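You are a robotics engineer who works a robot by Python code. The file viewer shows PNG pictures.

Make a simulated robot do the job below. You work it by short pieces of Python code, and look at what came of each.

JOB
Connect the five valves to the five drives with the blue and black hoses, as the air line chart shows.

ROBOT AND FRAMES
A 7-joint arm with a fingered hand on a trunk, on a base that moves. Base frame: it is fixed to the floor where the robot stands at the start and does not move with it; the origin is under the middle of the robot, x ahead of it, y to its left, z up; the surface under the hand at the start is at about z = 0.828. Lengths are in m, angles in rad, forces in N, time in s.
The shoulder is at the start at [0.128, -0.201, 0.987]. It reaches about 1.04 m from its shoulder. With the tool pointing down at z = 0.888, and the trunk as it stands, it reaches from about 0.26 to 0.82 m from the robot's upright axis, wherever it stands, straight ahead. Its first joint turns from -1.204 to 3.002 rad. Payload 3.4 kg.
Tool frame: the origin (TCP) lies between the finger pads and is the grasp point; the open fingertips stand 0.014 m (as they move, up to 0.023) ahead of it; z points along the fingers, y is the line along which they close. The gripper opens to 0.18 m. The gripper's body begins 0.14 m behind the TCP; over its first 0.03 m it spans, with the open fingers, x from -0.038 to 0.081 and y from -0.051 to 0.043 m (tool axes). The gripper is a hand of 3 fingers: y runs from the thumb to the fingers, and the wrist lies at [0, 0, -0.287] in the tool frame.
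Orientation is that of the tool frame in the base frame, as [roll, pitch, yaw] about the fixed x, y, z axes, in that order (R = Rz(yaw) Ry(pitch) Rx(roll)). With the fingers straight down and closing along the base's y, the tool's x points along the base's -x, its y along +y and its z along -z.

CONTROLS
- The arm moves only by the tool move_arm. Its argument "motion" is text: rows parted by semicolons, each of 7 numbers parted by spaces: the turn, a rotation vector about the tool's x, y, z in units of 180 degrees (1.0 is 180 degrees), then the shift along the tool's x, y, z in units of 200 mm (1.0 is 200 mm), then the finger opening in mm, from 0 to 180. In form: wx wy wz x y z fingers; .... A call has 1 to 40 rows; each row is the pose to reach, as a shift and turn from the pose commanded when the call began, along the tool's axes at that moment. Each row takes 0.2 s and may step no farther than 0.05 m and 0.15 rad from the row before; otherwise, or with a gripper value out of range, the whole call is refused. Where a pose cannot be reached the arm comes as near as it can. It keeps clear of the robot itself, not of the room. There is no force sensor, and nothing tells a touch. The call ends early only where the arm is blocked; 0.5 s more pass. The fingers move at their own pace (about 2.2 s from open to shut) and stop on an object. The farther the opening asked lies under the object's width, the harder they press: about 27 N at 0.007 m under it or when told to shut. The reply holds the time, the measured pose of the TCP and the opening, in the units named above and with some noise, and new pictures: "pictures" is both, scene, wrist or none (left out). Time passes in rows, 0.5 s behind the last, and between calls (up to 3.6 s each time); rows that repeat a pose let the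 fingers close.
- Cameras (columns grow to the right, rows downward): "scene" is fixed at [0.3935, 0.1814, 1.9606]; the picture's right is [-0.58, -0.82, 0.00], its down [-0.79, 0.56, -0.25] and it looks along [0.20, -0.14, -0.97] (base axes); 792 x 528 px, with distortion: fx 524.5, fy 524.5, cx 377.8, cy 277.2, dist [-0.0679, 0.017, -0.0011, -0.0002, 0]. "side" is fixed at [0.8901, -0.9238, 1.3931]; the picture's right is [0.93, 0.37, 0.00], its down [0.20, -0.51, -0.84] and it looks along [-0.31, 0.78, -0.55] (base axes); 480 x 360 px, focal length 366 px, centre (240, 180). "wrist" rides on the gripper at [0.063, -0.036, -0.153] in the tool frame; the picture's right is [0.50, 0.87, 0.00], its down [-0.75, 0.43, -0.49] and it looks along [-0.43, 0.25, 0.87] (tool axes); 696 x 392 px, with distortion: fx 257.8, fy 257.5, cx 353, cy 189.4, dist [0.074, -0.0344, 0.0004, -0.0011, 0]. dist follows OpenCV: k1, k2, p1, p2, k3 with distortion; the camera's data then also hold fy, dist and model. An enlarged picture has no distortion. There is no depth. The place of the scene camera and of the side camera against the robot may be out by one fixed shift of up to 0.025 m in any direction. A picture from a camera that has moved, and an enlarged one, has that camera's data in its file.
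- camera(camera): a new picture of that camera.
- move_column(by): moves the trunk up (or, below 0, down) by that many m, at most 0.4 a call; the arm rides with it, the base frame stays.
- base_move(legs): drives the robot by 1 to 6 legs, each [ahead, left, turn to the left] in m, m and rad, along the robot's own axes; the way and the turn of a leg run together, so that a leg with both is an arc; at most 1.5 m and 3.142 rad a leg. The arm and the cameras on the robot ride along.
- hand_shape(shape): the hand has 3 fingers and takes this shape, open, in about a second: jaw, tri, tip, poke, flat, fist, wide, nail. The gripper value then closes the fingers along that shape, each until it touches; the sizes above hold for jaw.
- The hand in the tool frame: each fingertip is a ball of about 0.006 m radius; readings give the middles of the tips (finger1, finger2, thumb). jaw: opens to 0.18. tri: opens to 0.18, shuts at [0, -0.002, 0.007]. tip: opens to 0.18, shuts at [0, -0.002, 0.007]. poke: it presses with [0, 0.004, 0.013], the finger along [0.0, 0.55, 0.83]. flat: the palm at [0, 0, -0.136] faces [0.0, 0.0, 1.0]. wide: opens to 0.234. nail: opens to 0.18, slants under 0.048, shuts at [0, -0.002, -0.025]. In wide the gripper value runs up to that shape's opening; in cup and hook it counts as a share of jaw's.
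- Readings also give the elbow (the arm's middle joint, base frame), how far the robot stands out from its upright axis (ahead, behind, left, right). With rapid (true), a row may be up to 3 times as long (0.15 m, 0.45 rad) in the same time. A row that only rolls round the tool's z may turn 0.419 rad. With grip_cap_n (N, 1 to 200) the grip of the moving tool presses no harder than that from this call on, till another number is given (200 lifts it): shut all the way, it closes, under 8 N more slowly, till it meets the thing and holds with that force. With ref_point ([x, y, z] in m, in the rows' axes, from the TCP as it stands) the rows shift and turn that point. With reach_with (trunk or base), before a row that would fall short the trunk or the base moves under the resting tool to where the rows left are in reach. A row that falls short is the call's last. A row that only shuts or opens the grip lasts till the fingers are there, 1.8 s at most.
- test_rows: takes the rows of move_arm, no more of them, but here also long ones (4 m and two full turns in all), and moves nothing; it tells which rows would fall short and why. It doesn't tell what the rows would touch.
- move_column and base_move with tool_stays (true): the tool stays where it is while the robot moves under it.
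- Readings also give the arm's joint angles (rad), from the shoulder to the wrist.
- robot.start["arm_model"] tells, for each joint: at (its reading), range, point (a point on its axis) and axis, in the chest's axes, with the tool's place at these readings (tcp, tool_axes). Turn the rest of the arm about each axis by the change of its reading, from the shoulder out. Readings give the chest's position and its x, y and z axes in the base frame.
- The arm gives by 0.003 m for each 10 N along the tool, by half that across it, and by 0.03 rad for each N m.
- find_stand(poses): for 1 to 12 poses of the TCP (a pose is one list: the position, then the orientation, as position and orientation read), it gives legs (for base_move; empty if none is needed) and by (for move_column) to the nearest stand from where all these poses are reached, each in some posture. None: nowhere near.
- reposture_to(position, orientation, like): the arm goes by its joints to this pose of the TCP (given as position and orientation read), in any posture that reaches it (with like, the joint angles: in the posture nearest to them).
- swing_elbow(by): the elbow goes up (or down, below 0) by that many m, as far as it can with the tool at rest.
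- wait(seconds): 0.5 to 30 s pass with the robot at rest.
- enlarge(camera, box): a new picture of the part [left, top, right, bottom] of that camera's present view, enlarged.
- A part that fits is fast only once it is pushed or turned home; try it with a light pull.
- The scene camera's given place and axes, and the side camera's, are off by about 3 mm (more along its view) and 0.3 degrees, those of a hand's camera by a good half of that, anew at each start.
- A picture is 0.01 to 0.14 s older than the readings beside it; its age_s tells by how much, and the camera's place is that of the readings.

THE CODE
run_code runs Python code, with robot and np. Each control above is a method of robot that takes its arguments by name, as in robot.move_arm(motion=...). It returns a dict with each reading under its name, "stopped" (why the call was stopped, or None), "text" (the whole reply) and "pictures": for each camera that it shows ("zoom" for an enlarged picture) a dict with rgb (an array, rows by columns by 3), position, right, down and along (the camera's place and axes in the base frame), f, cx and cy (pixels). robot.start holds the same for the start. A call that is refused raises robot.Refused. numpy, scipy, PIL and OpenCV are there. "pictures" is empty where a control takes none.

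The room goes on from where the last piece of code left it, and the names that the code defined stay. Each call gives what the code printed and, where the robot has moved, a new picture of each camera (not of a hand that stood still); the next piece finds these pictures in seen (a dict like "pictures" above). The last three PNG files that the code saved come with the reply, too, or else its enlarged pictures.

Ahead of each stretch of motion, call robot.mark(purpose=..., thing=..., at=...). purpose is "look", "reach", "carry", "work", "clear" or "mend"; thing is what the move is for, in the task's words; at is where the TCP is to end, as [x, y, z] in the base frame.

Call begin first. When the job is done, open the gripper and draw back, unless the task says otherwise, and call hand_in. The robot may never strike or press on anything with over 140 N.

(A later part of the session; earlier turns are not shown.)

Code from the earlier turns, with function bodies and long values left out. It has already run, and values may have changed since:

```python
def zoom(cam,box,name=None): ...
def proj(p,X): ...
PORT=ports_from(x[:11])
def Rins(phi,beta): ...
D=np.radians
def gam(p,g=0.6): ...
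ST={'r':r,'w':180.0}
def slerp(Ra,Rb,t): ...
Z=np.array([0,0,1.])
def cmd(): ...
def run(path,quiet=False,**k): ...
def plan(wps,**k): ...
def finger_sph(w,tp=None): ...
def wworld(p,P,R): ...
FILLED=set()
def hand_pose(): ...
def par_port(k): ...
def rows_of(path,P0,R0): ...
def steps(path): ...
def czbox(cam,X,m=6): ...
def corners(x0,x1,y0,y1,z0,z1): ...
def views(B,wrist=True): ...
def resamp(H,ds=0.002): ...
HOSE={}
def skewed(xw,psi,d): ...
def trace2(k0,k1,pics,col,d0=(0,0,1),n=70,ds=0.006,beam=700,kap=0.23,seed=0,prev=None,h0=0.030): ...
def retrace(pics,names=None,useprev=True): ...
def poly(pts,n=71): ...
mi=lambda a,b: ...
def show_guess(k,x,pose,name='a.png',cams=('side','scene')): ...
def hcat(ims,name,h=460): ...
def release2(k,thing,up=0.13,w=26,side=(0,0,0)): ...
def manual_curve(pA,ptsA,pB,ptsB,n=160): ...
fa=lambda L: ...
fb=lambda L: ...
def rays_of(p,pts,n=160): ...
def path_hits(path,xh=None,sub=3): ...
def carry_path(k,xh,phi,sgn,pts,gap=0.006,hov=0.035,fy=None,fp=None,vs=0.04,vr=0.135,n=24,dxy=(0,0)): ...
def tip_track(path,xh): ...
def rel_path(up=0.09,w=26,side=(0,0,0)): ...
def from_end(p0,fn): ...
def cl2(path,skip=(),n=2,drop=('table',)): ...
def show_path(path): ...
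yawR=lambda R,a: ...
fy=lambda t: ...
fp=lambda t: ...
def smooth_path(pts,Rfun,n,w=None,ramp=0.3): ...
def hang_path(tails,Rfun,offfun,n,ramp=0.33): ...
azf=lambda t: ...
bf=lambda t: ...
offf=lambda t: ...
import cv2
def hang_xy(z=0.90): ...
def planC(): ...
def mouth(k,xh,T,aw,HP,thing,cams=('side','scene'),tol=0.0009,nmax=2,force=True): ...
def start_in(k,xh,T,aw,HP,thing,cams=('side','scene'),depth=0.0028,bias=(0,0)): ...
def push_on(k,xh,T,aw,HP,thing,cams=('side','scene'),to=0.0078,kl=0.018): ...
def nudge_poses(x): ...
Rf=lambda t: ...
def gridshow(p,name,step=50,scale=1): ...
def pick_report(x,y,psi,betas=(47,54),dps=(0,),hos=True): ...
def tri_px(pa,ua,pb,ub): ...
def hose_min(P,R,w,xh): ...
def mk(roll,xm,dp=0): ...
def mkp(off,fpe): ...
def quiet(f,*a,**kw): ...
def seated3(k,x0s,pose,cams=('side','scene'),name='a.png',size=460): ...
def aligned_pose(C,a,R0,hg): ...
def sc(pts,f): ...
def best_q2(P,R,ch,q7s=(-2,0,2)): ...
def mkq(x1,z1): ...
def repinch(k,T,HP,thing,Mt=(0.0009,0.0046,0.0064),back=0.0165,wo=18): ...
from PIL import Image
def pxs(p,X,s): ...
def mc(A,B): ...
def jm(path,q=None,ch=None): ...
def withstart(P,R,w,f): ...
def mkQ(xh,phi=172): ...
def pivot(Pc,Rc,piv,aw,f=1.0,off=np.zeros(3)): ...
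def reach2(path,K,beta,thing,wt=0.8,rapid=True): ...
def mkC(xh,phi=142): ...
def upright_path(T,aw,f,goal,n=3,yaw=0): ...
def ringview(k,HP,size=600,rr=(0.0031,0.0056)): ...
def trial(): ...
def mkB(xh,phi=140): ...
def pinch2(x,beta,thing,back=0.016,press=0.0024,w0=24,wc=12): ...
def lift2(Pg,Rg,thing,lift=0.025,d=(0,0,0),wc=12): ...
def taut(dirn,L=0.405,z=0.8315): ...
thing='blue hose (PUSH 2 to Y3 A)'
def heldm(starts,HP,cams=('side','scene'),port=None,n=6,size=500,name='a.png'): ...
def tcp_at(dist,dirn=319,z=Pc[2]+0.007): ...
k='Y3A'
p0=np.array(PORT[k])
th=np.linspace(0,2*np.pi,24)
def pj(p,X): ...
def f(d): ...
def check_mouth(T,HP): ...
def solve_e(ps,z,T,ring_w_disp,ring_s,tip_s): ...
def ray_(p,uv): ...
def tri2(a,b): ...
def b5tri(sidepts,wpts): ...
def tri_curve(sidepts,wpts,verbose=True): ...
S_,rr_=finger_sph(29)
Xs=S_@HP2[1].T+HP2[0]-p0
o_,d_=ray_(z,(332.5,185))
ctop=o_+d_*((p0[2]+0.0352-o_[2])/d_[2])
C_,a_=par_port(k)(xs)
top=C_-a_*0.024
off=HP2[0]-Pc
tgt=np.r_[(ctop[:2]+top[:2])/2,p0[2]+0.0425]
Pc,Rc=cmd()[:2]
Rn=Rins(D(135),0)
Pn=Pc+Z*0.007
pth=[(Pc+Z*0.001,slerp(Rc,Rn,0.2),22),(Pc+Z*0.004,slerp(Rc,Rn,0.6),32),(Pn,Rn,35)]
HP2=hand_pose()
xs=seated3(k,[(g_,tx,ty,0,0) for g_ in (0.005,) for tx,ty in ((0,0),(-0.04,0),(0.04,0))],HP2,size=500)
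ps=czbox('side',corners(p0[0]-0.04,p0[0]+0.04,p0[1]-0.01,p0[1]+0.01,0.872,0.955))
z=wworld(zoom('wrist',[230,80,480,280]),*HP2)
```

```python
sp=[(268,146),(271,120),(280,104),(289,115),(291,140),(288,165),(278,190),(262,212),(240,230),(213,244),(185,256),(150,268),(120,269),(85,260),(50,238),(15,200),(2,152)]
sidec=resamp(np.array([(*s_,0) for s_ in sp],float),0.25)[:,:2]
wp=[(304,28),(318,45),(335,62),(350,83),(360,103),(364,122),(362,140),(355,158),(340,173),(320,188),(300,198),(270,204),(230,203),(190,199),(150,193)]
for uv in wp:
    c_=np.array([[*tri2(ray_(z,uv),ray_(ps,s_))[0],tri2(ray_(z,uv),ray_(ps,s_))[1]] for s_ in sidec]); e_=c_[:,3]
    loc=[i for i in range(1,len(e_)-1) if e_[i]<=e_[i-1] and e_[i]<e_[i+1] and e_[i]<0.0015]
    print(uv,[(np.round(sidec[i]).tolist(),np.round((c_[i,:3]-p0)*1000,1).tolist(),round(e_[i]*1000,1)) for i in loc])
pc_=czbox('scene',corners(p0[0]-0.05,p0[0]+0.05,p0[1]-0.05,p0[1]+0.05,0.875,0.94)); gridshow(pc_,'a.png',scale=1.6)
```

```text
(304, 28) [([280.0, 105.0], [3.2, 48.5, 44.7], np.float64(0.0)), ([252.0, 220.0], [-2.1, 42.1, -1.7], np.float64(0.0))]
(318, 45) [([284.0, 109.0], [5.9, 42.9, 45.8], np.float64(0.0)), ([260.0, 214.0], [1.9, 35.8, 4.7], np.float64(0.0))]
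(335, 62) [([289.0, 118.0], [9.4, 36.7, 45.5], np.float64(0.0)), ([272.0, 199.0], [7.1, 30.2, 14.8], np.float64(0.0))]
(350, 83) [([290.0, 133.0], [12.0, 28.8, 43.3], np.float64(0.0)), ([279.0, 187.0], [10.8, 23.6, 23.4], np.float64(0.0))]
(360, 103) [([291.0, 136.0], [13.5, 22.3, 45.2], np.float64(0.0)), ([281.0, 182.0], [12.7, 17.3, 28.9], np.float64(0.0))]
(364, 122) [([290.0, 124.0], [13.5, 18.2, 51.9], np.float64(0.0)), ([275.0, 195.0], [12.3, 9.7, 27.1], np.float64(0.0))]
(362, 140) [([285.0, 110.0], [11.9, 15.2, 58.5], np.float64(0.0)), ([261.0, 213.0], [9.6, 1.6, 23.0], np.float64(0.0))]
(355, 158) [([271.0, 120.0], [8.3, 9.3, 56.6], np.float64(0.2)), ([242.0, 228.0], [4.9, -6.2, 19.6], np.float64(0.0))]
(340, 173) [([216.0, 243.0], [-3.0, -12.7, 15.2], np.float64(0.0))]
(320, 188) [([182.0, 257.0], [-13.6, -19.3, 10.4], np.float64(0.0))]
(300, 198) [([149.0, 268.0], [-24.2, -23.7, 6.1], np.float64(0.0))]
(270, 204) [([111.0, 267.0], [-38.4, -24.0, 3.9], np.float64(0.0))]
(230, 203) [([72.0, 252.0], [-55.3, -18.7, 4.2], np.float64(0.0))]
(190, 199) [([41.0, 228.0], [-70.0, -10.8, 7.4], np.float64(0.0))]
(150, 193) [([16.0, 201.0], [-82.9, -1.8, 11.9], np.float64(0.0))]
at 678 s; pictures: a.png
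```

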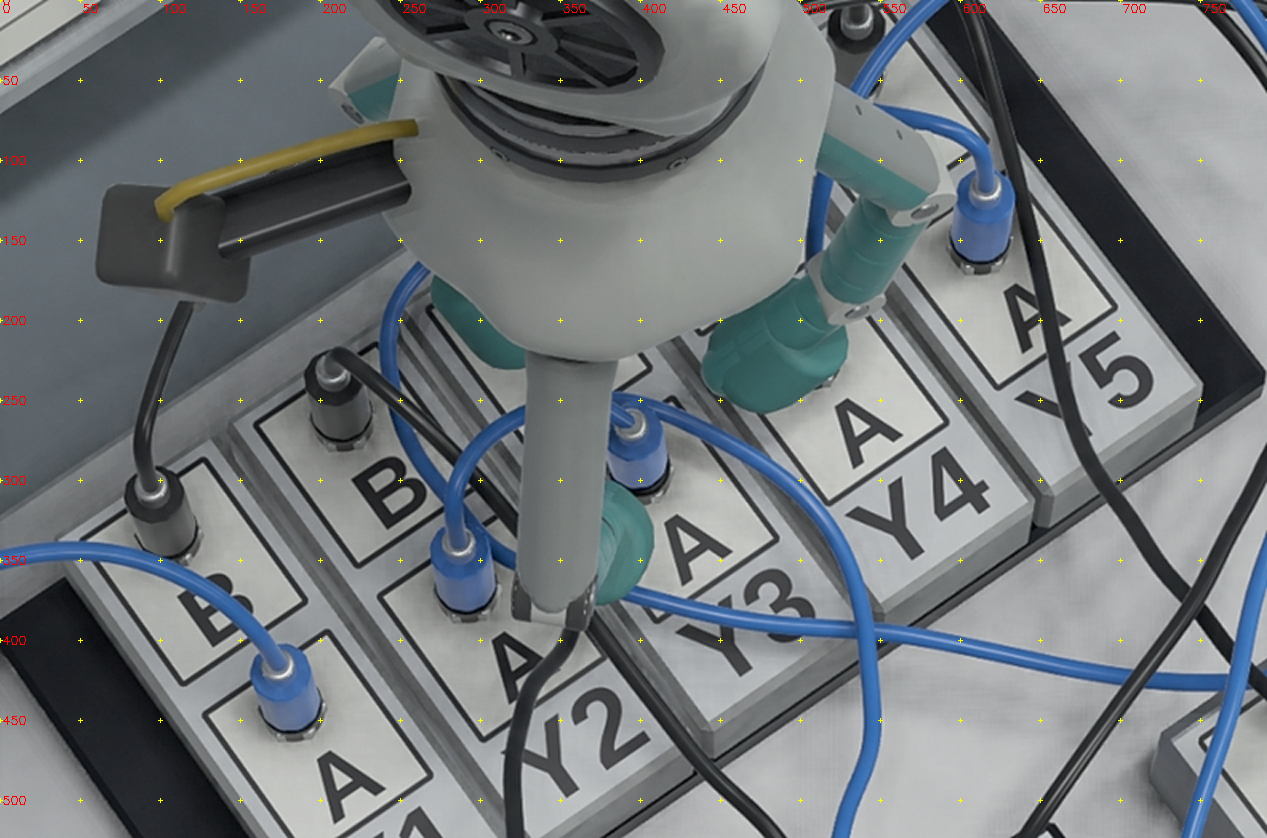

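```python
HOSE['b5near']=p0+np.array([[0,46,36],[3,48,45],[9.4,36.7,45.5],[12,28.8,40],[13,19,33],[12.3,9.7,27.1],[9.6,1.6,23],[4.9,-6.2,19.6],[-3,-12.7,15.2],[-13.6,-19.3,10.4],[-24,-24,6],[-38,-24,4],[-55,-19,4],[-70,-11,7]])/1000
HOSE['b5old']=HOSE.pop('b5'); b5old=HOSE.pop('b5old')
Pc,Rc=cmd()[:2]; Rn=Rins(D(99),0); Pn=p0+np.array([-0.0011,0.0007,0.0409])
pth=[(Pc+(Pn-Pc)*np.array([0.3,0.3,0.0]),slerp(Rc,Rn,0.3),29),(Pc+(Pn-Pc)*np.array([0.7,0.7,0.25]),slerp(Rc,Rn,0.7),24),(Pc+(Pn-Pc)*np.array([1,1,0.65]),Rn,21),(Pn,Rn,21)]
print(np.round(steps(pth),3),cl2(pth+[(Pn-Z*0.009,Rn,12)],skip=(k,),n=4)); path_hits(pth+[(Pn,Rn,11)],sub=1)
robot.mark(purpose='reach',thing=thing,at=list(map(float,Pn)))
r=run(pth)
HP2=hand_pose()
xs=seated3(k,[(g_,tx,ty,0,0) for g_ in (0.005,) for tx,ty in ((0,0),(0.06,0.03),(0.04,0))],HP2,size=500)
ps=czbox('side',corners(p0[0]-0.04,p0[0]+0.04,p0[1]-0.01,p0[1]+0.01,0.872,0.935)); gridshow(ps,'b.png',scale=2.2)
z=wworld(zoom('wrist',[280,110,420,210]),*HP2); gridshow(z,'c.png',scale=2)
print('tips',np.round((np.array(ST['r']['fingertips'])@HP2[1].T+HP2[0]-p0)*1000,1),'hand',np.round((HP2[0]-p0)*1000,1))
```

```text
[[0.    0.188 0.   ]
 [0.002 0.251 0.   ]
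 [0.004 0.188 0.   ]
 [0.003 0.    0.   ]] [('Y3B', 13), ('Y2A', 13), ('Y4A', 20), ('Y4B', 26)]
hose hits: [(np.float64(1.0), {'k5': (-2, 'tht')}), (np.float64(2.0), {'k5': (-3, 'tht')}), (np.float64(3.0), {'k5': (-4, 'thd')}), (np.float64(4.0), {'k5': (-6, 'thd')}), (np.float64(5.0), {'k5': (-3, 'thd')})]
Traceback (most recent call last):
  File "code528", line 7, in <module>
    r=run(pth)
  File "code34", line 8, in run
    r=robot.move_arm(motion=rows_of(part,P0,R0),**k); ST['r']=r; ST['w']=part[-1][2]; P0,R0=part[-1][:2]; ST['cmd']=(np.array(P0),R0)
Refused: row 2 steps farther than a row can; nothing moved
at 678 s; pictures: scene, wrist, side
```

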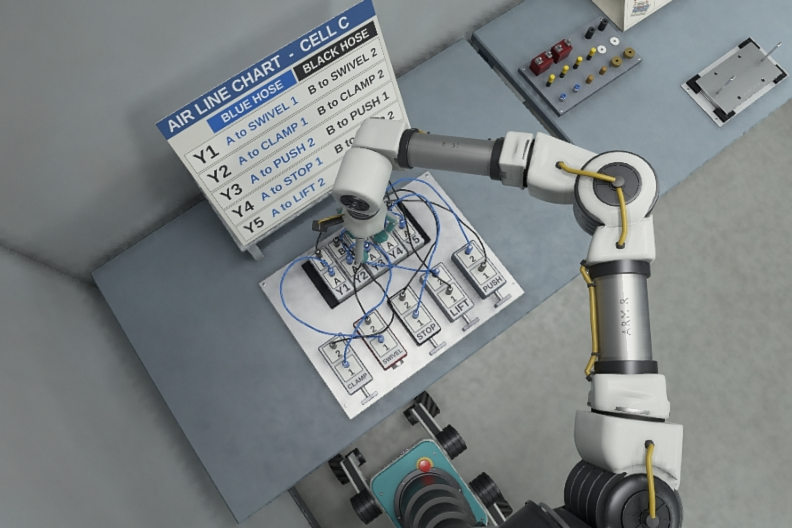

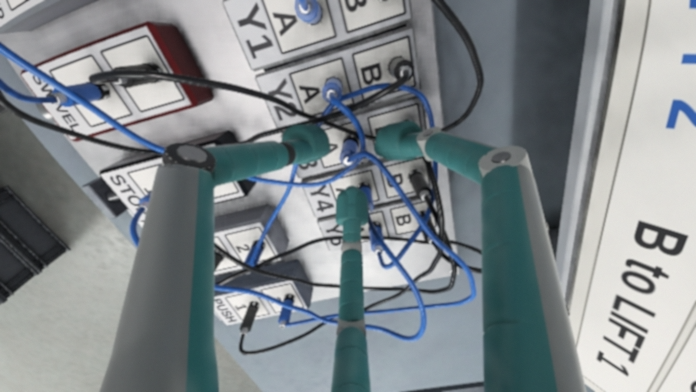

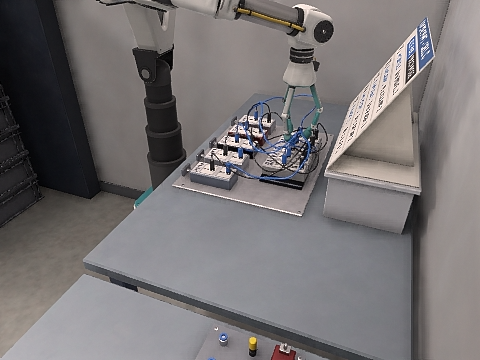

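```python
pth=[(Pc+(Pn-Pc)*np.array([t,t,zt]),slerp(Rc,Rn,t),w_) for t,zt,w_ in ((0.2,0,31),(0.4,0.05,27),(0.6,0.2,24),(0.8,0.55,21),(1,1,21))]
print(np.round(steps(pth).max(0),3))
r=run(pth)
HP2=hand_pose()
xs=seated3(k,[(g_,tx,ty,0,0) for g_ in (0.005,) for tx,ty in ((0,0),(0.06,0.03),(0.04,0))],HP2,size=500)
ps=czbox('side',corners(p0[0]-0.04,p0[0]+0.04,p0[1]-0.01,p0[1]+0.01,0.872,0.935)); gridshow(ps,'b.png',scale=2.2)
z=wworld(zoom('wrist',[280,110,420,210]),*HP2); gridshow(z,'c.png',scale=2)
print('tips',np.round((np.array(ST['r']['fingertips'])@HP2[1].T+HP2[0]-p0)*1000,1),'hand',np.round((HP2[0]-p0)*1000,1))
```

```text
[0.004 0.126 0.   ]
t 679.1 pos [0.6736, -0.0004, 0.9189] ori [-3.14, -0.002, 0.157] w 0.0206 stopped None
 tips [[0.0141, 0.0072, 0.0079], [-0.0155, 0.0082, 0.0067], [-0.0002, -0.0172, 0.0071]] 
 q [1.717, 0.745, -1.991, 1.443, -1.433, 1.253, -1.061] elbow [0.4245, -0.2326, 1.3131] chest [0.1022, 0.1986, 1.2885]
 err mm [ 1.4  1.6 -0.4] cam [ 1.1  1.5 -0.6] rad [ 0.002 -0.002 -0.   ]
Y3A gap mm 4.9 tilt [0.048 0.058] off [0.1 1. ] ['side', 'scene'] [(68, 37), (50, 30), (54, 17)] others [(58, [0.005, 0.048, 0.058]), (54, [0.005, 0.015, 0.023]), (48, [0.005, -0.014, 0.011])]
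tips [[ 15.4  -2.5  32.4]
 [-13.7  -8.1  33.5]
 [ -2.6  19.4  33.2]] hand [ 0.3  2.4 40.3]
at 679 s; pictures: scene, wrist, side, a.png, b.png, c.png
```

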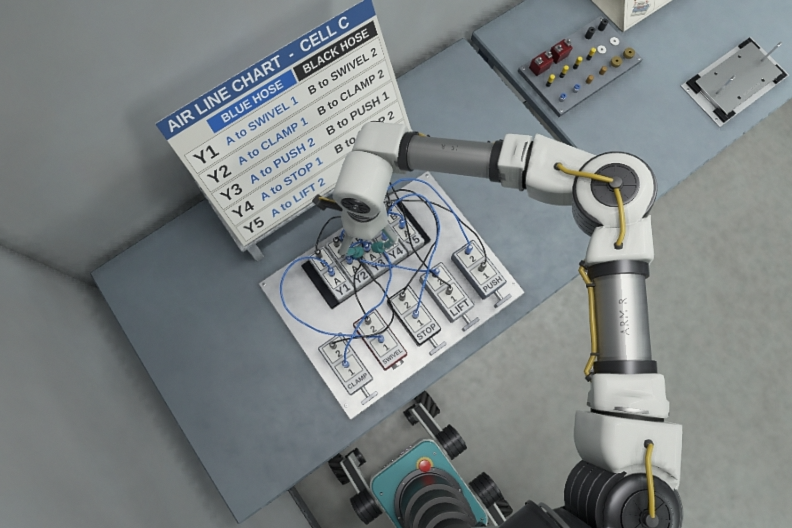

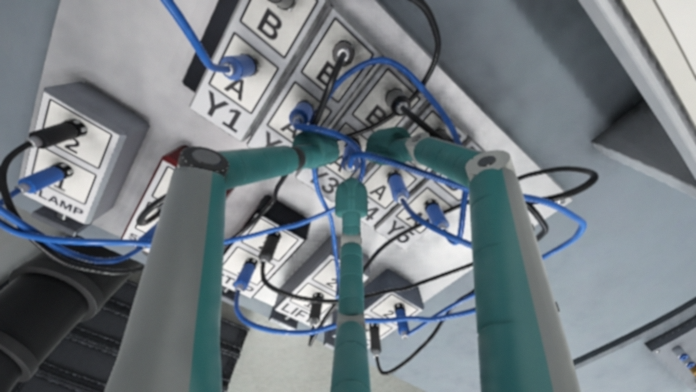

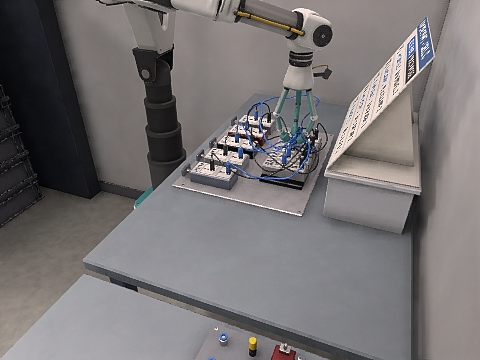

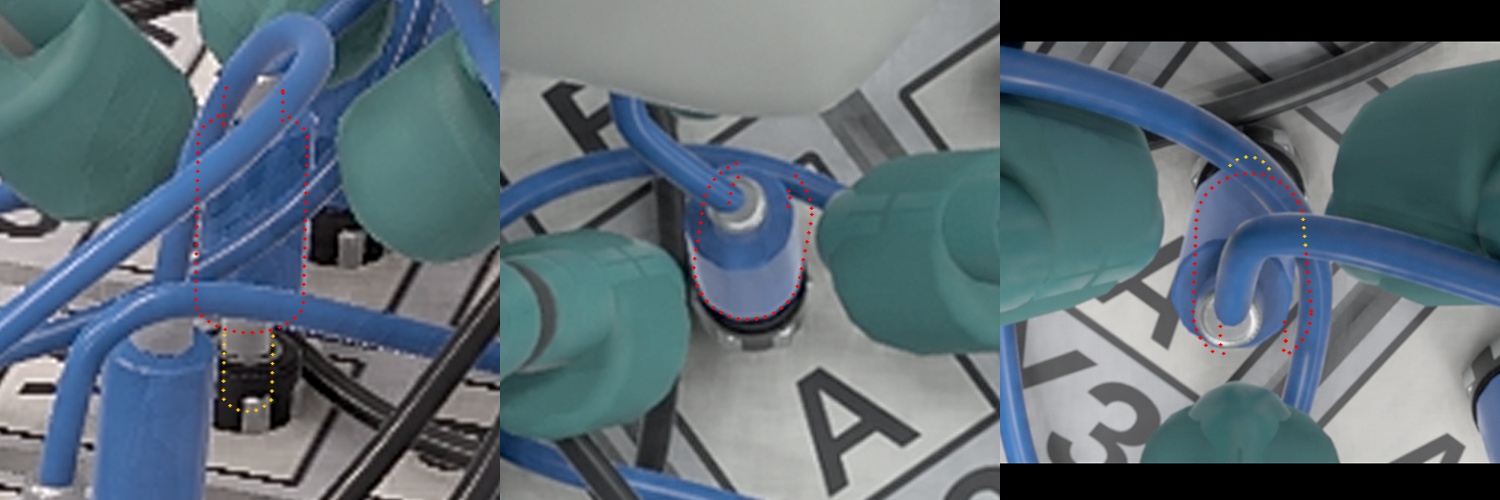

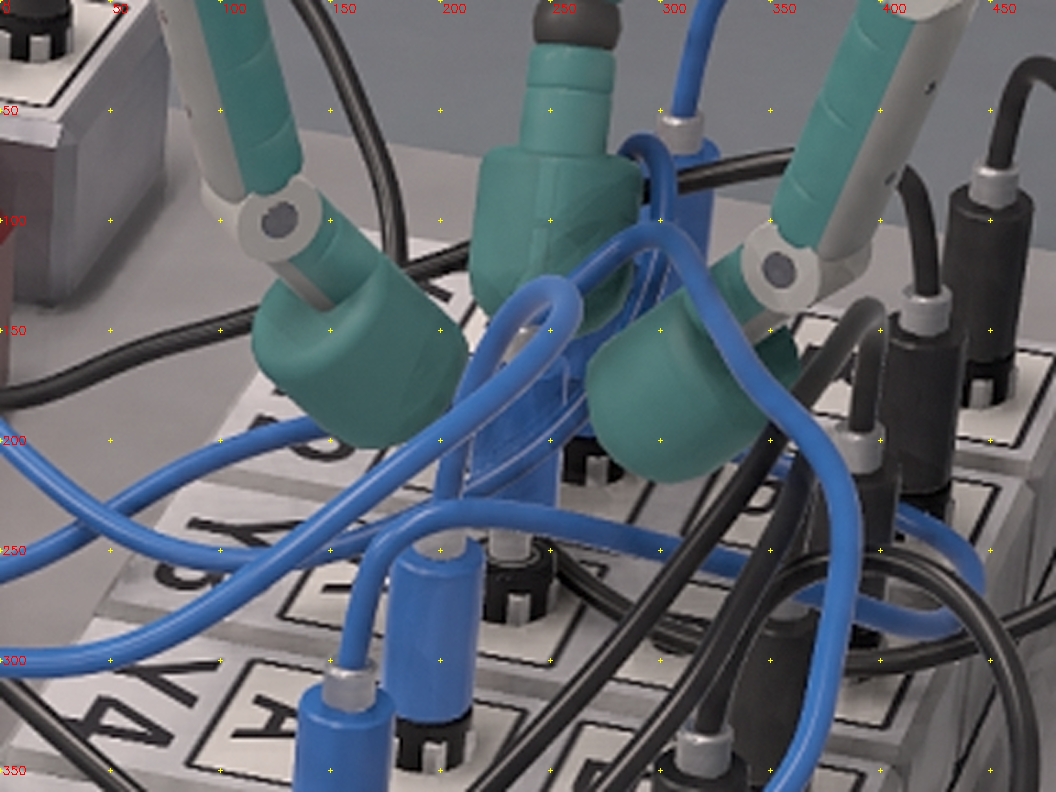

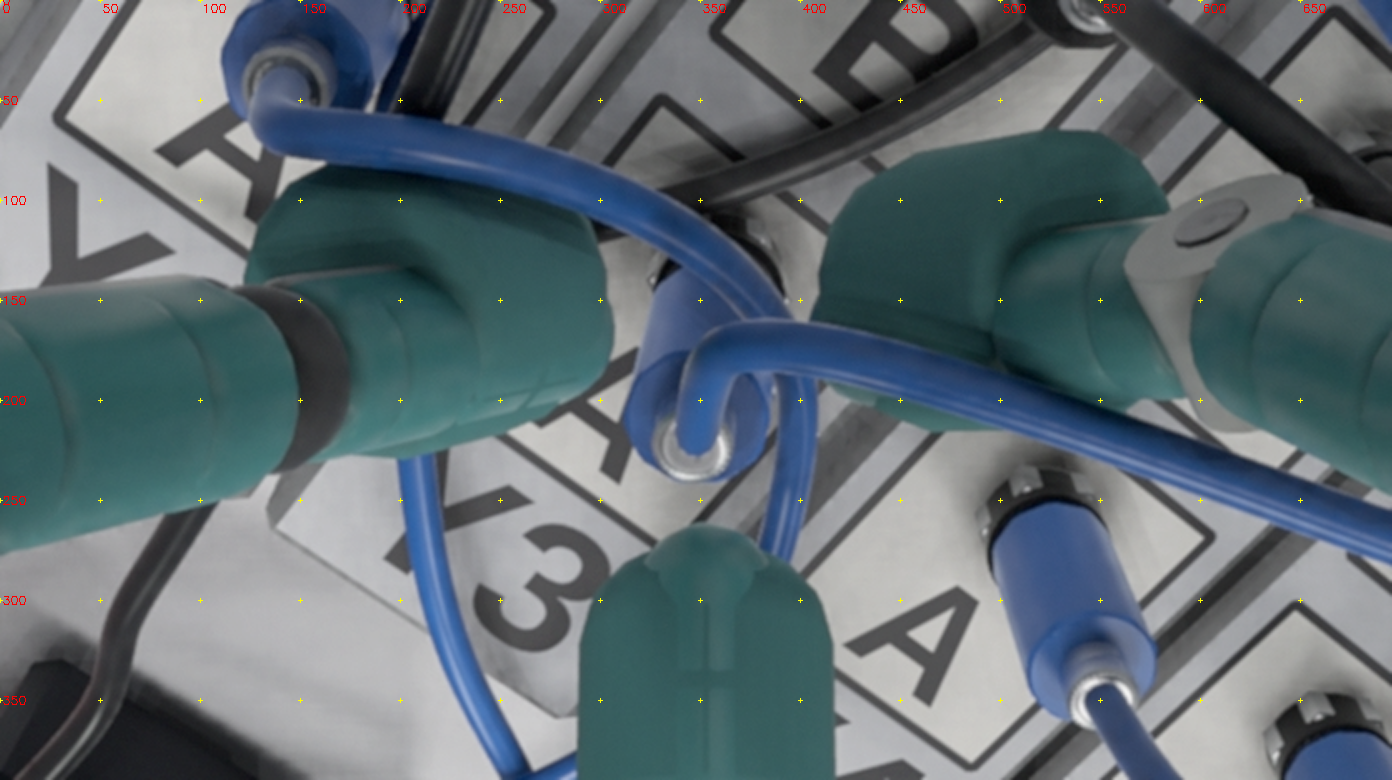

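```python
def on_z(p,uv,h):
    o_,d_=ray_(p,uv); return o_+d_*((p0[2]+h-o_[2])/d_[2])
print('collar top (wrist)',np.round((on_z(z,(346,221),0.035)-p0)*1000,1),'body top',np.round((on_z(z,(348,207),0.029)-p0)*1000,1),'hand',np.round((HP2[0]-p0)*1000,1))
print('Y4A collar top rel. its port',np.round((on_z(z,(552,350),0.030)-np.array(PORT['Y4A']))*1000,1),'Y2A',np.round((on_z(z,(143,42),0.030)-np.array(PORT['Y2A']))*1000,1))
pc_=czbox('scene',corners(p0[0]-0.03,p0[0]+0.03,p0[1]-0.05,p0[1]+0.05,0.875,0.92)); im=np.ascontiguousarray(gam(pc_,0.8)); im=cv2.resize(im,None,fx=1.6,fy=1.6,interpolation=cv2.INTER_CUBIC)
for kk,g in (('Y3A',0.005),('Y4A',0),('Y2A',0)):
    for h_,rr_ in ((0.024+g,0.0064),(0.03+g,0.0035)):
        for u in proj(pc_,np.array(PORT[kk])+Z*h_+np.c_[np.cos(th),np.sin(th),0*th]*rr_): cv2.circle(im,(int(u[0]*1.6+0.3),int(u[1]*1.6+0.3)),1,(255,0,0),-1)
Image.fromarray(im).save('a.png')
```

```text
collar top (wrist) [-0.5  3.1 35. ] body top [-0.4  2.9 29. ] hand [ 0.3  2.4 40.3]
Y4A collar top rel. its port [ 1.3  0.6 30. ] Y2A [ 1.8  1.  30. ]
at 679 s; pictures: a.png
```

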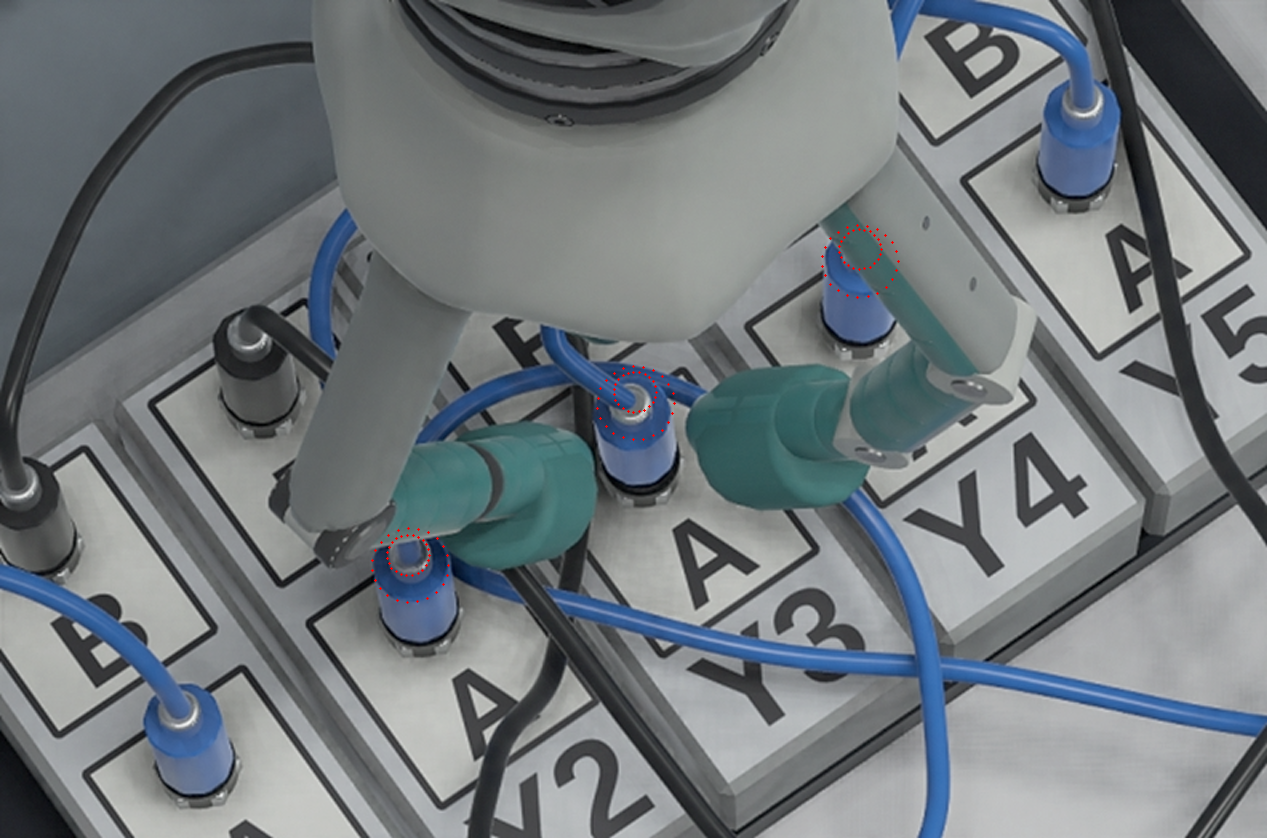

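```python
Pc,Rc=cmd()[:2]; P1=Pc-Z*0.0012; lat=np.array([0.0011,-0.0014,0]); tot=0.0049+0.0088
ST['free_off']=(HP2[0]-Pc,HP2[1]@Rc.T); H0=HP2[0].copy()
pth=[(P1,Rc,16),(P1,Rc,3),(P1+lat-Z*0.001,Rc,3)]+[(P1+lat-Z*(0.001+(tot-0.001)*i/5),Rc,3) for i in range(1,6)]
print(cl2([(P1,Rc,12),(P1+lat-Z*0.009,Rc,10)],skip=(k,),n=3))
robot.mark(purpose='work',thing=thing,at=list(map(float,P1+lat-Z*0.005)))
r=run(pth,grip_cap_n=20)
HP2=hand_pose(); print('hand went down',round((H0[2]-HP2[0][2])*1000,1),'arm gave',round((HP2[0][2]-cmd()[0][2]-ST['free_off'][0][2])*1000,1))
xs=seated3(k,[(g_,0,0,0,0) for g_ in (0.0,0.002,0.004)],HP2,size=500)
ps=czbox('side',corners(p0[0]-0.03,p0[0]+0.03,p0[1]-0.01,p0[1]+0.01,0.872,0.915)); gridshow(ps,'b.png',scale=2.2)
z=wworld(zoom('wrist',[290,110,410,200]),*HP2); gridshow(z,'c.png',scale=2)
```

```text
[('Y3B', 12), ('Y2A', 14), ('Y4A', 23)]
t 681.4 pos [0.6753, -0.0023, 0.9099] ori [-3.138, -0.006, 0.159] w 0.0117 stopped None
 tips [[0.0067, 0.0043, 0.006], [-0.0102, 0.0057, 0.0055], [0.0007, -0.01, 0.0063]] 
 q [1.698, 0.74, -1.99, 1.424, -1.438, 1.239, -1.075] elbow [0.4258, -0.2308, 1.3088] chest [0.0999, 0.1993, 1.2882]
 err mm [2.  1.1 5.5] cam [2.4 0.9 5.9] rad [ 0.004 -0.005  0.002]
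hand went down 8.9 arm gave 6.0
Y3A gap mm 0.5 tilt [-0.019  0.041] off [-0.3  0.5] ['side', 'scene'] [(17, 6), (11, 4), (17, 9)] others [(11, [0.0, -0.019, 0.041]), (10, [0.0, -0.017, -0.029]), (10, [0.004, 0.003, -0.035])]
at 681 s; pictures: scene, wrist, side, a.png, b.png, c.png
```

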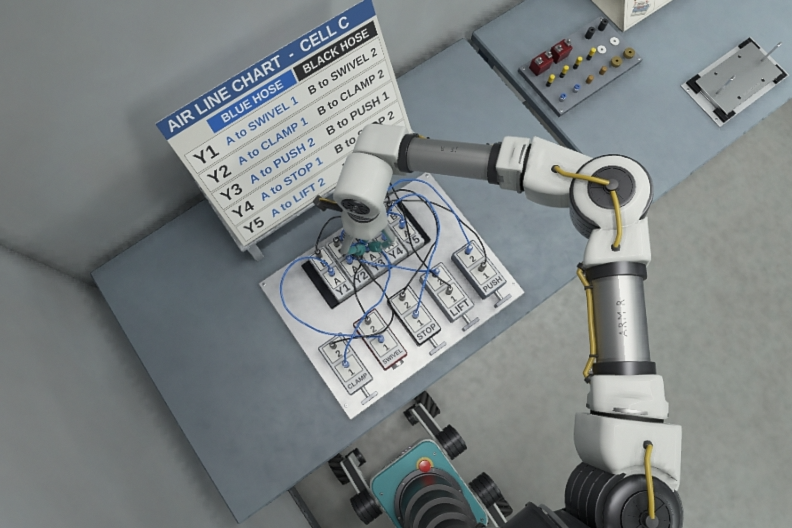

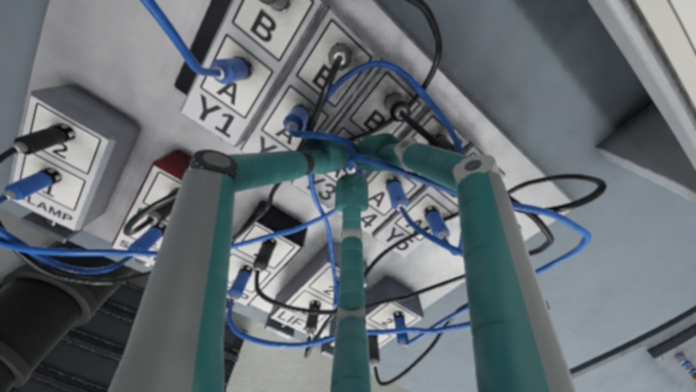

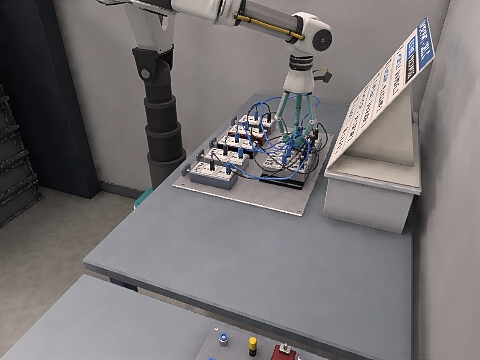

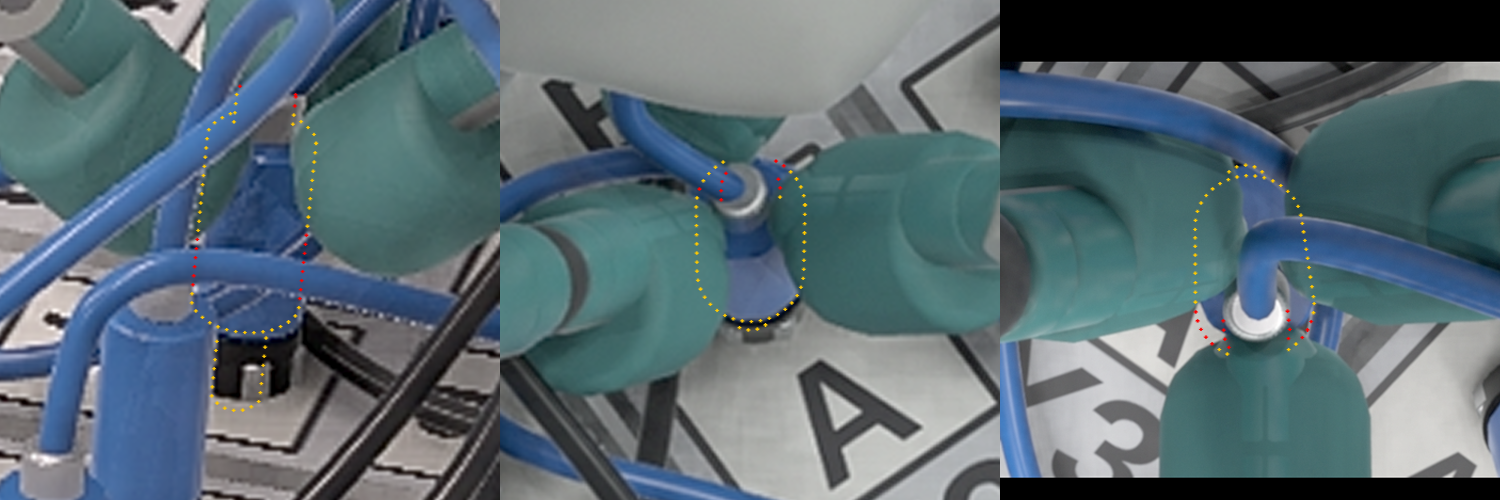

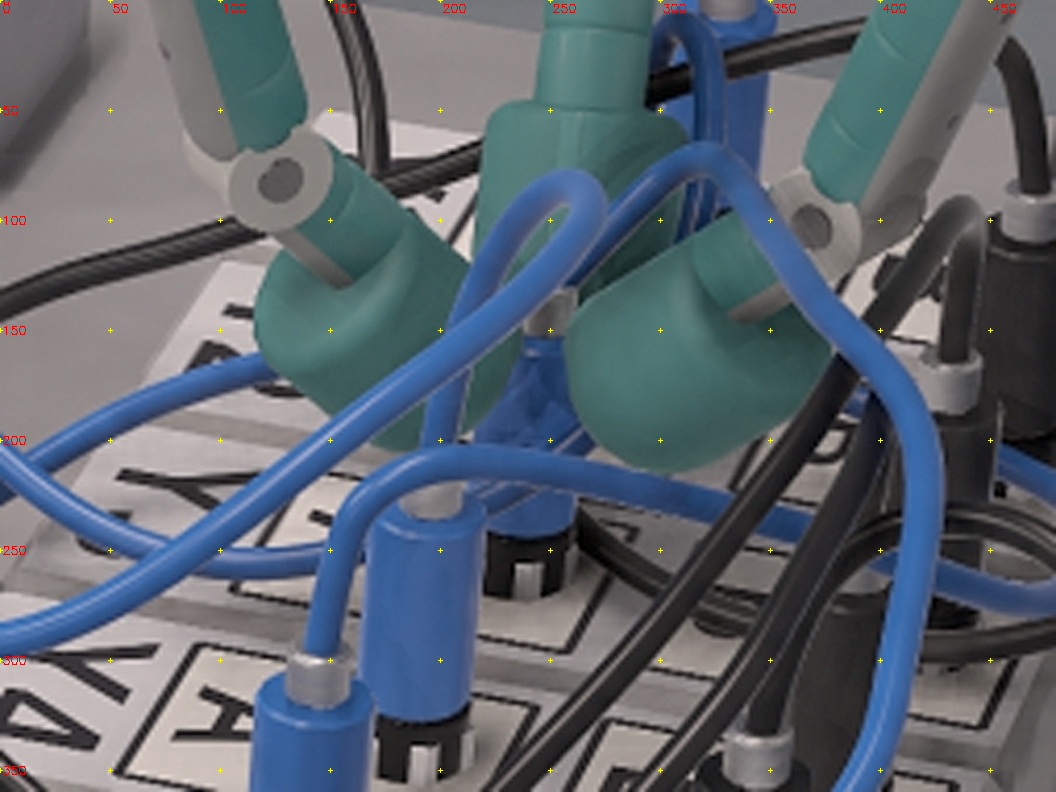

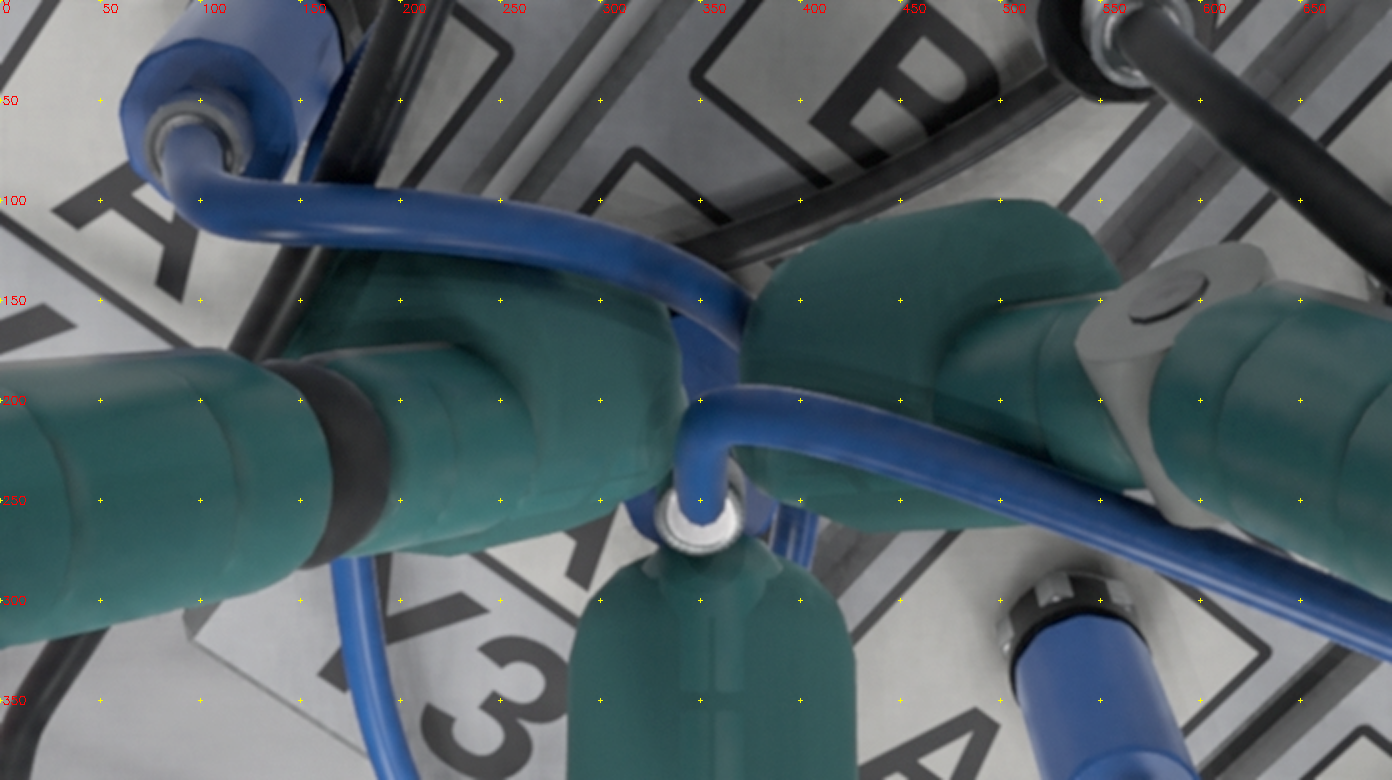

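```python
Pc,Rc=cmd()[:2]; N=Pc+Z*0.006; Rn=Rins(D(135),0)
robot.mark(purpose='work',thing=thing,at=list(map(float,N+Z*0.0022)))
r=run([(Pc+Z*0.004,Rc,3),(N+Z*0.0022,Rc,3)])
HP3=hand_pose(); print('pull: hand lags by mm',round((cmd()[0][2]+ST['free_off'][0][2]-HP3[0][2])*1000,1))
ps=czbox('side',corners(p0[0]-0.03,p0[0]+0.03,p0[1]-0.01,p0[1]+0.01,0.872,0.915)); gridshow(ps,'a.png',scale=1.6)
Pc,Rc=cmd()[:2]
pth=[(Pc,Rc,21)]+[(Pc+Z*h_,slerp(Rc,Rn,t),w_) for h_,t,w_ in ((0.006,0.15,22),(0.011,0.37,24),(0.015,0.58,28),(0.020,0.79,32),(0.028,1,36),(0.045,1,42),(0.075,1,46),(0.11,1,46),(0.135,1,46))]
print(np.round(steps(pth).max(0),3),cl2(pth,skip=(k,),n=4))
robot.mark(purpose='clear',thing=thing,at=list(map(float,pth[-1][0])))
r=run(pth,grip_cap_n=5)
HP2=hand_pose()
xs=seated3(k,[(g_,0,0,0,0) for g_ in (0.0,0.002)],HP2,size=500,name='b.png')
pics=views(corners(0.48,0.78,-0.20,0.18,0.87,1.0),wrist=False); gridshow(pics[1],'c.png',scale=2.2)
```

```text
t 682.3 pos [0.6759, -0.0033, 0.9111] ori [-3.139, -0.005, 0.159] w 0.011 stopped None
 tips [[0.0076, 0.0029, 0.0056], [-0.0083, 0.0049, 0.0057], [0.0006, -0.0082, 0.0057]] 
 q [1.702, 0.744, -1.988, 1.433, -1.438, 1.244, -1.07] elbow [0.425, -0.2334, 1.3094] chest [0.1004, 0.1992, 1.288]
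 err mm [ 2.6  0.1 -1.5] cam [ 0.9  0.3 -2. ] rad [ 0.003 -0.004  0.002]
pull: hand lags by mm 1.4
[0.035 0.138 0.   ] [('Y2A', 12), ('Y3B', 12), ('Y4A', 18), ('Y4B', 25)]
t 685.3 pos [0.6743, -0.004, 1.0457] ori [-3.142, -0.003, 0.782] w 0.0466 stopped None
 tips [[0.0256, 0.0152, 0.007], [-0.0257, 0.0153, 0.0068], [-0.0006, -0.0301, 0.0069]] 
 q [1.887, 0.768, -1.93, 1.457, -1.344, 1.452, -1.705] elbow [0.4063, -0.2386, 1.37] chest [0.1003, 0.1989, 1.294]
 err mm [ 1.  -0.6 -1.9] cam [ 2.3 -1.4 -2.2] rad [ 0.002 -0.002 -0.003]
Y3A gap mm 1.1 tilt [-0.027  0.005] off [-0.2  0.4] ['side', 'scene'] [(54, 27), (20, 15), (32, 11)] others [(37, [0.001, -0.027, 0.005]), (36, [0.002, -0.023, 0.001])]
at 685 s; pictures: scene, wrist, side, a.png, b.png, c.png
```

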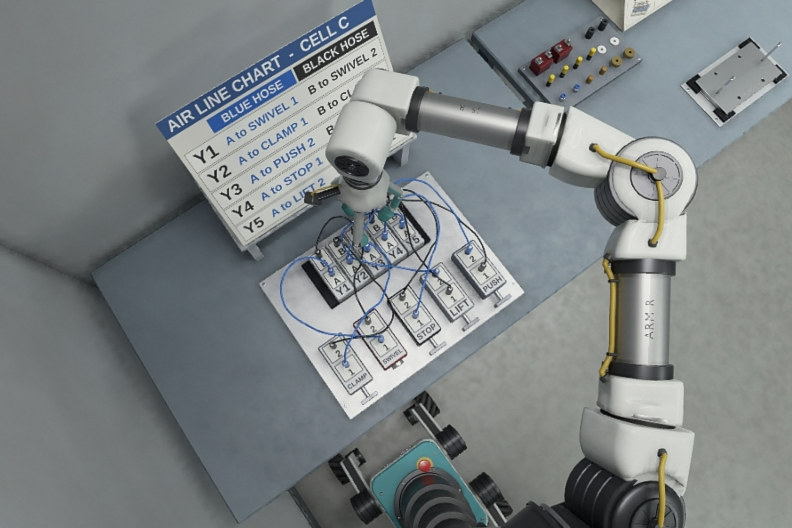

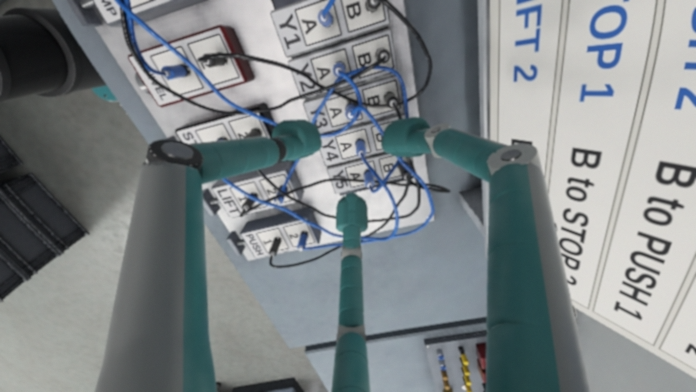

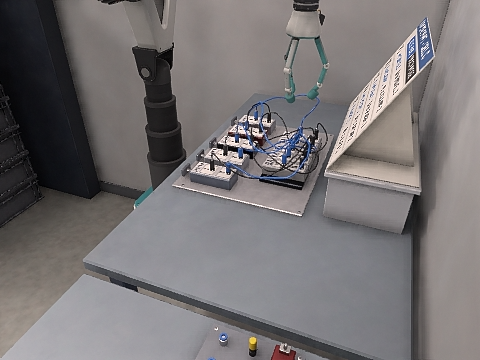

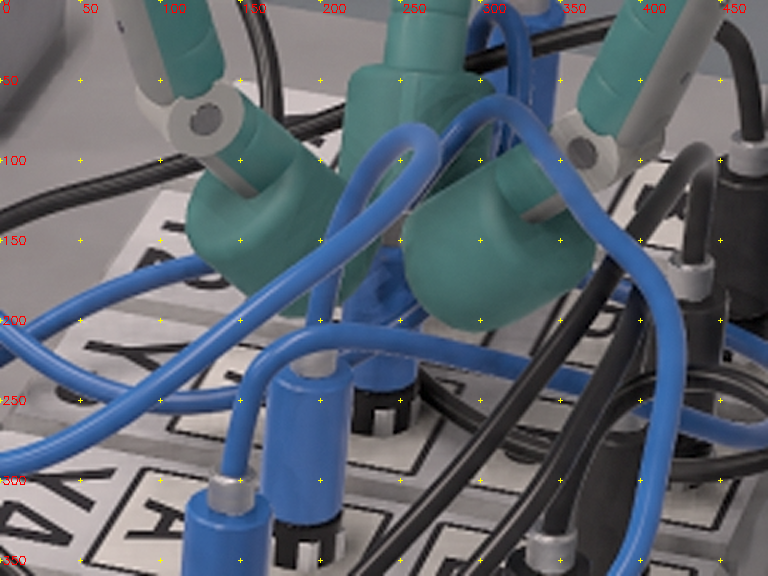

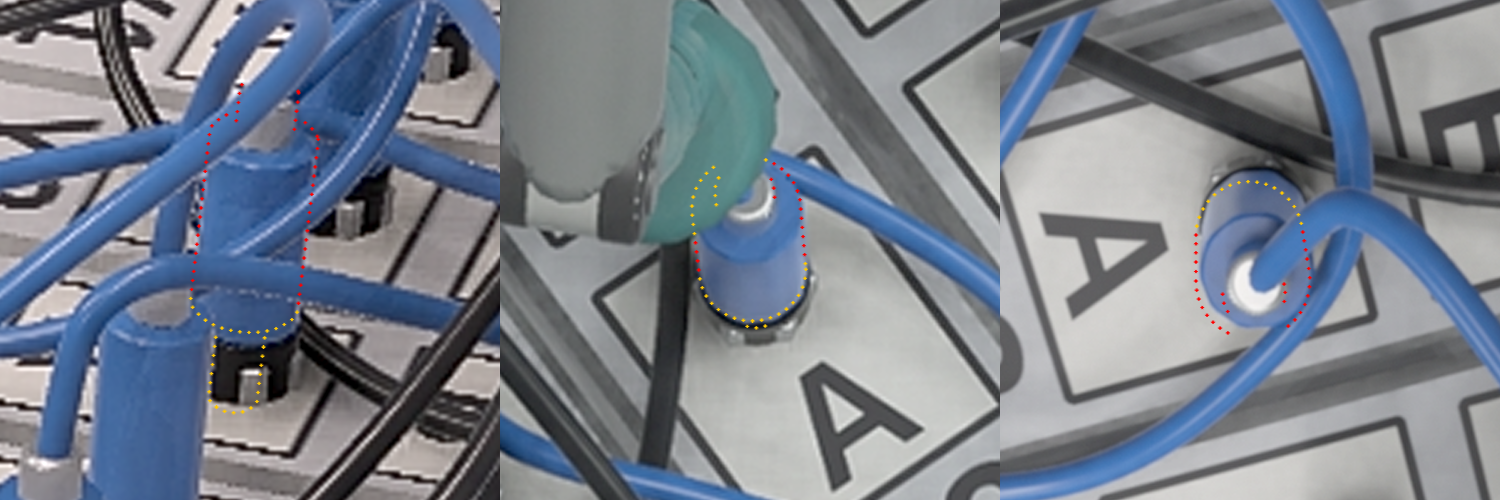

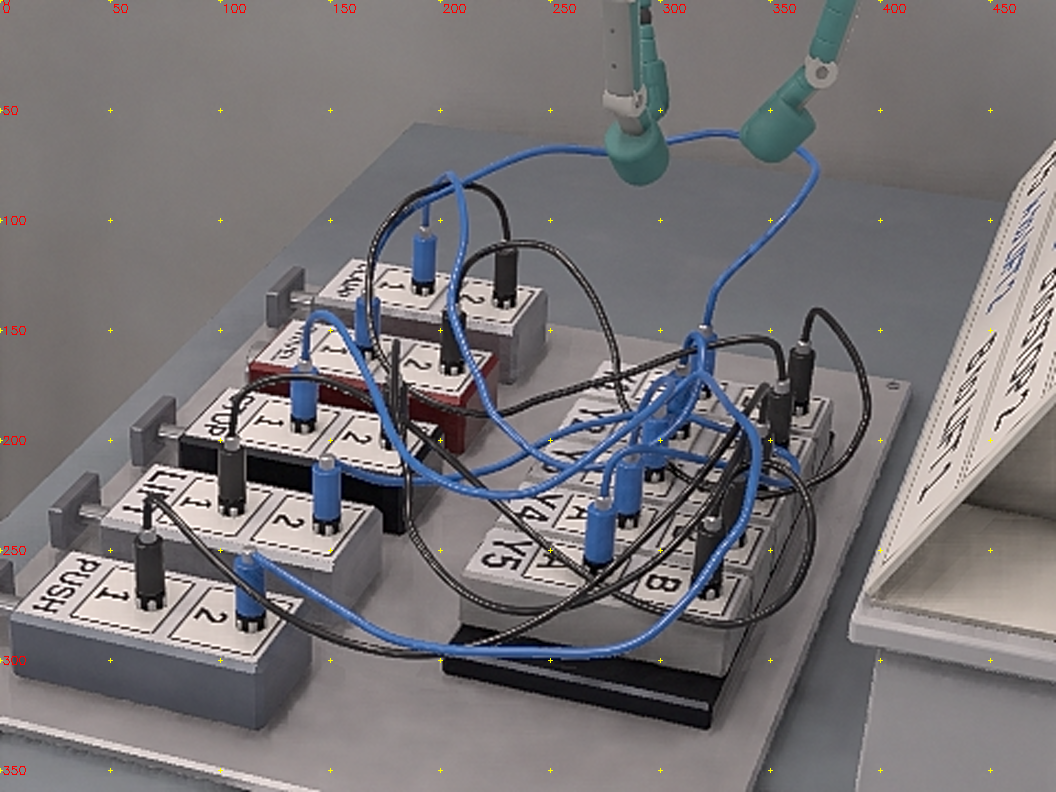

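```python
FILLED.add(k) if isinstance(FILLED,set) else FILLED.append(k)
Pc,Rc=cmd()[:2]; E=np.array([0.56,-0.31,1.14]); Re=Rins(D(110),0)
pth=plan([(Pc+np.array([-0.025,-0.04,0.05]),slerp(Rc,Re,0.2),70),(np.array([0.60,-0.18,1.13]),slerp(Rc,Re,0.6),100),(E,Re,120)],vs=0.045,vr=0.13,blend=0.6)
print(len(pth),np.round(steps(pth).max(0),3),cl2(pth,n=3)); path_hits(pth); S=jm(pth)
print(robot.test_rows(motion=rows_of(pth,*cmd()))['text'])
robot.mark(purpose='clear',thing=thing,at=list(map(float,E)))
r=run(pth)
```

```text
10 [0.04  0.051 0.   ] [('chart', 130), ('stand', 135), ('Y4A', 138)]
hose hits: []
min margins [0.96 1.2  0.71 0.97 1.34 0.17 1.15] err 0.0 max dq 0.08
every row is in reach
fingertips at the last pose, as now bent (base frame): [[0.588, -0.315, 1.132], [0.54, -0.333, 1.131], [0.549, -0.281, 1.131]]
t 687.9 pos [0.5603, -0.309, 1.1382] ori [-3.137, -0.001, 0.348] w 0.1202 stopped None
 tips [[0.0571, 0.0326, 0.0065], [-0.0569, 0.0334, 0.008], [-0.0001, -0.0664, 0.007]] 
 q [2.142, 1.37, -1.887, 1.459, -1.491, 1.808, -1.829] elbow [0.2182, -0.3669, 1.3404] chest [0.0992, 0.1954, 1.2952]
 err mm [ 0.3  1.  -1.8] cam [-1.2  0.3 -1. ] rad [ 0.005  0.001 -0.001]
at 688 s; pictures: scene, wrist, side
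```

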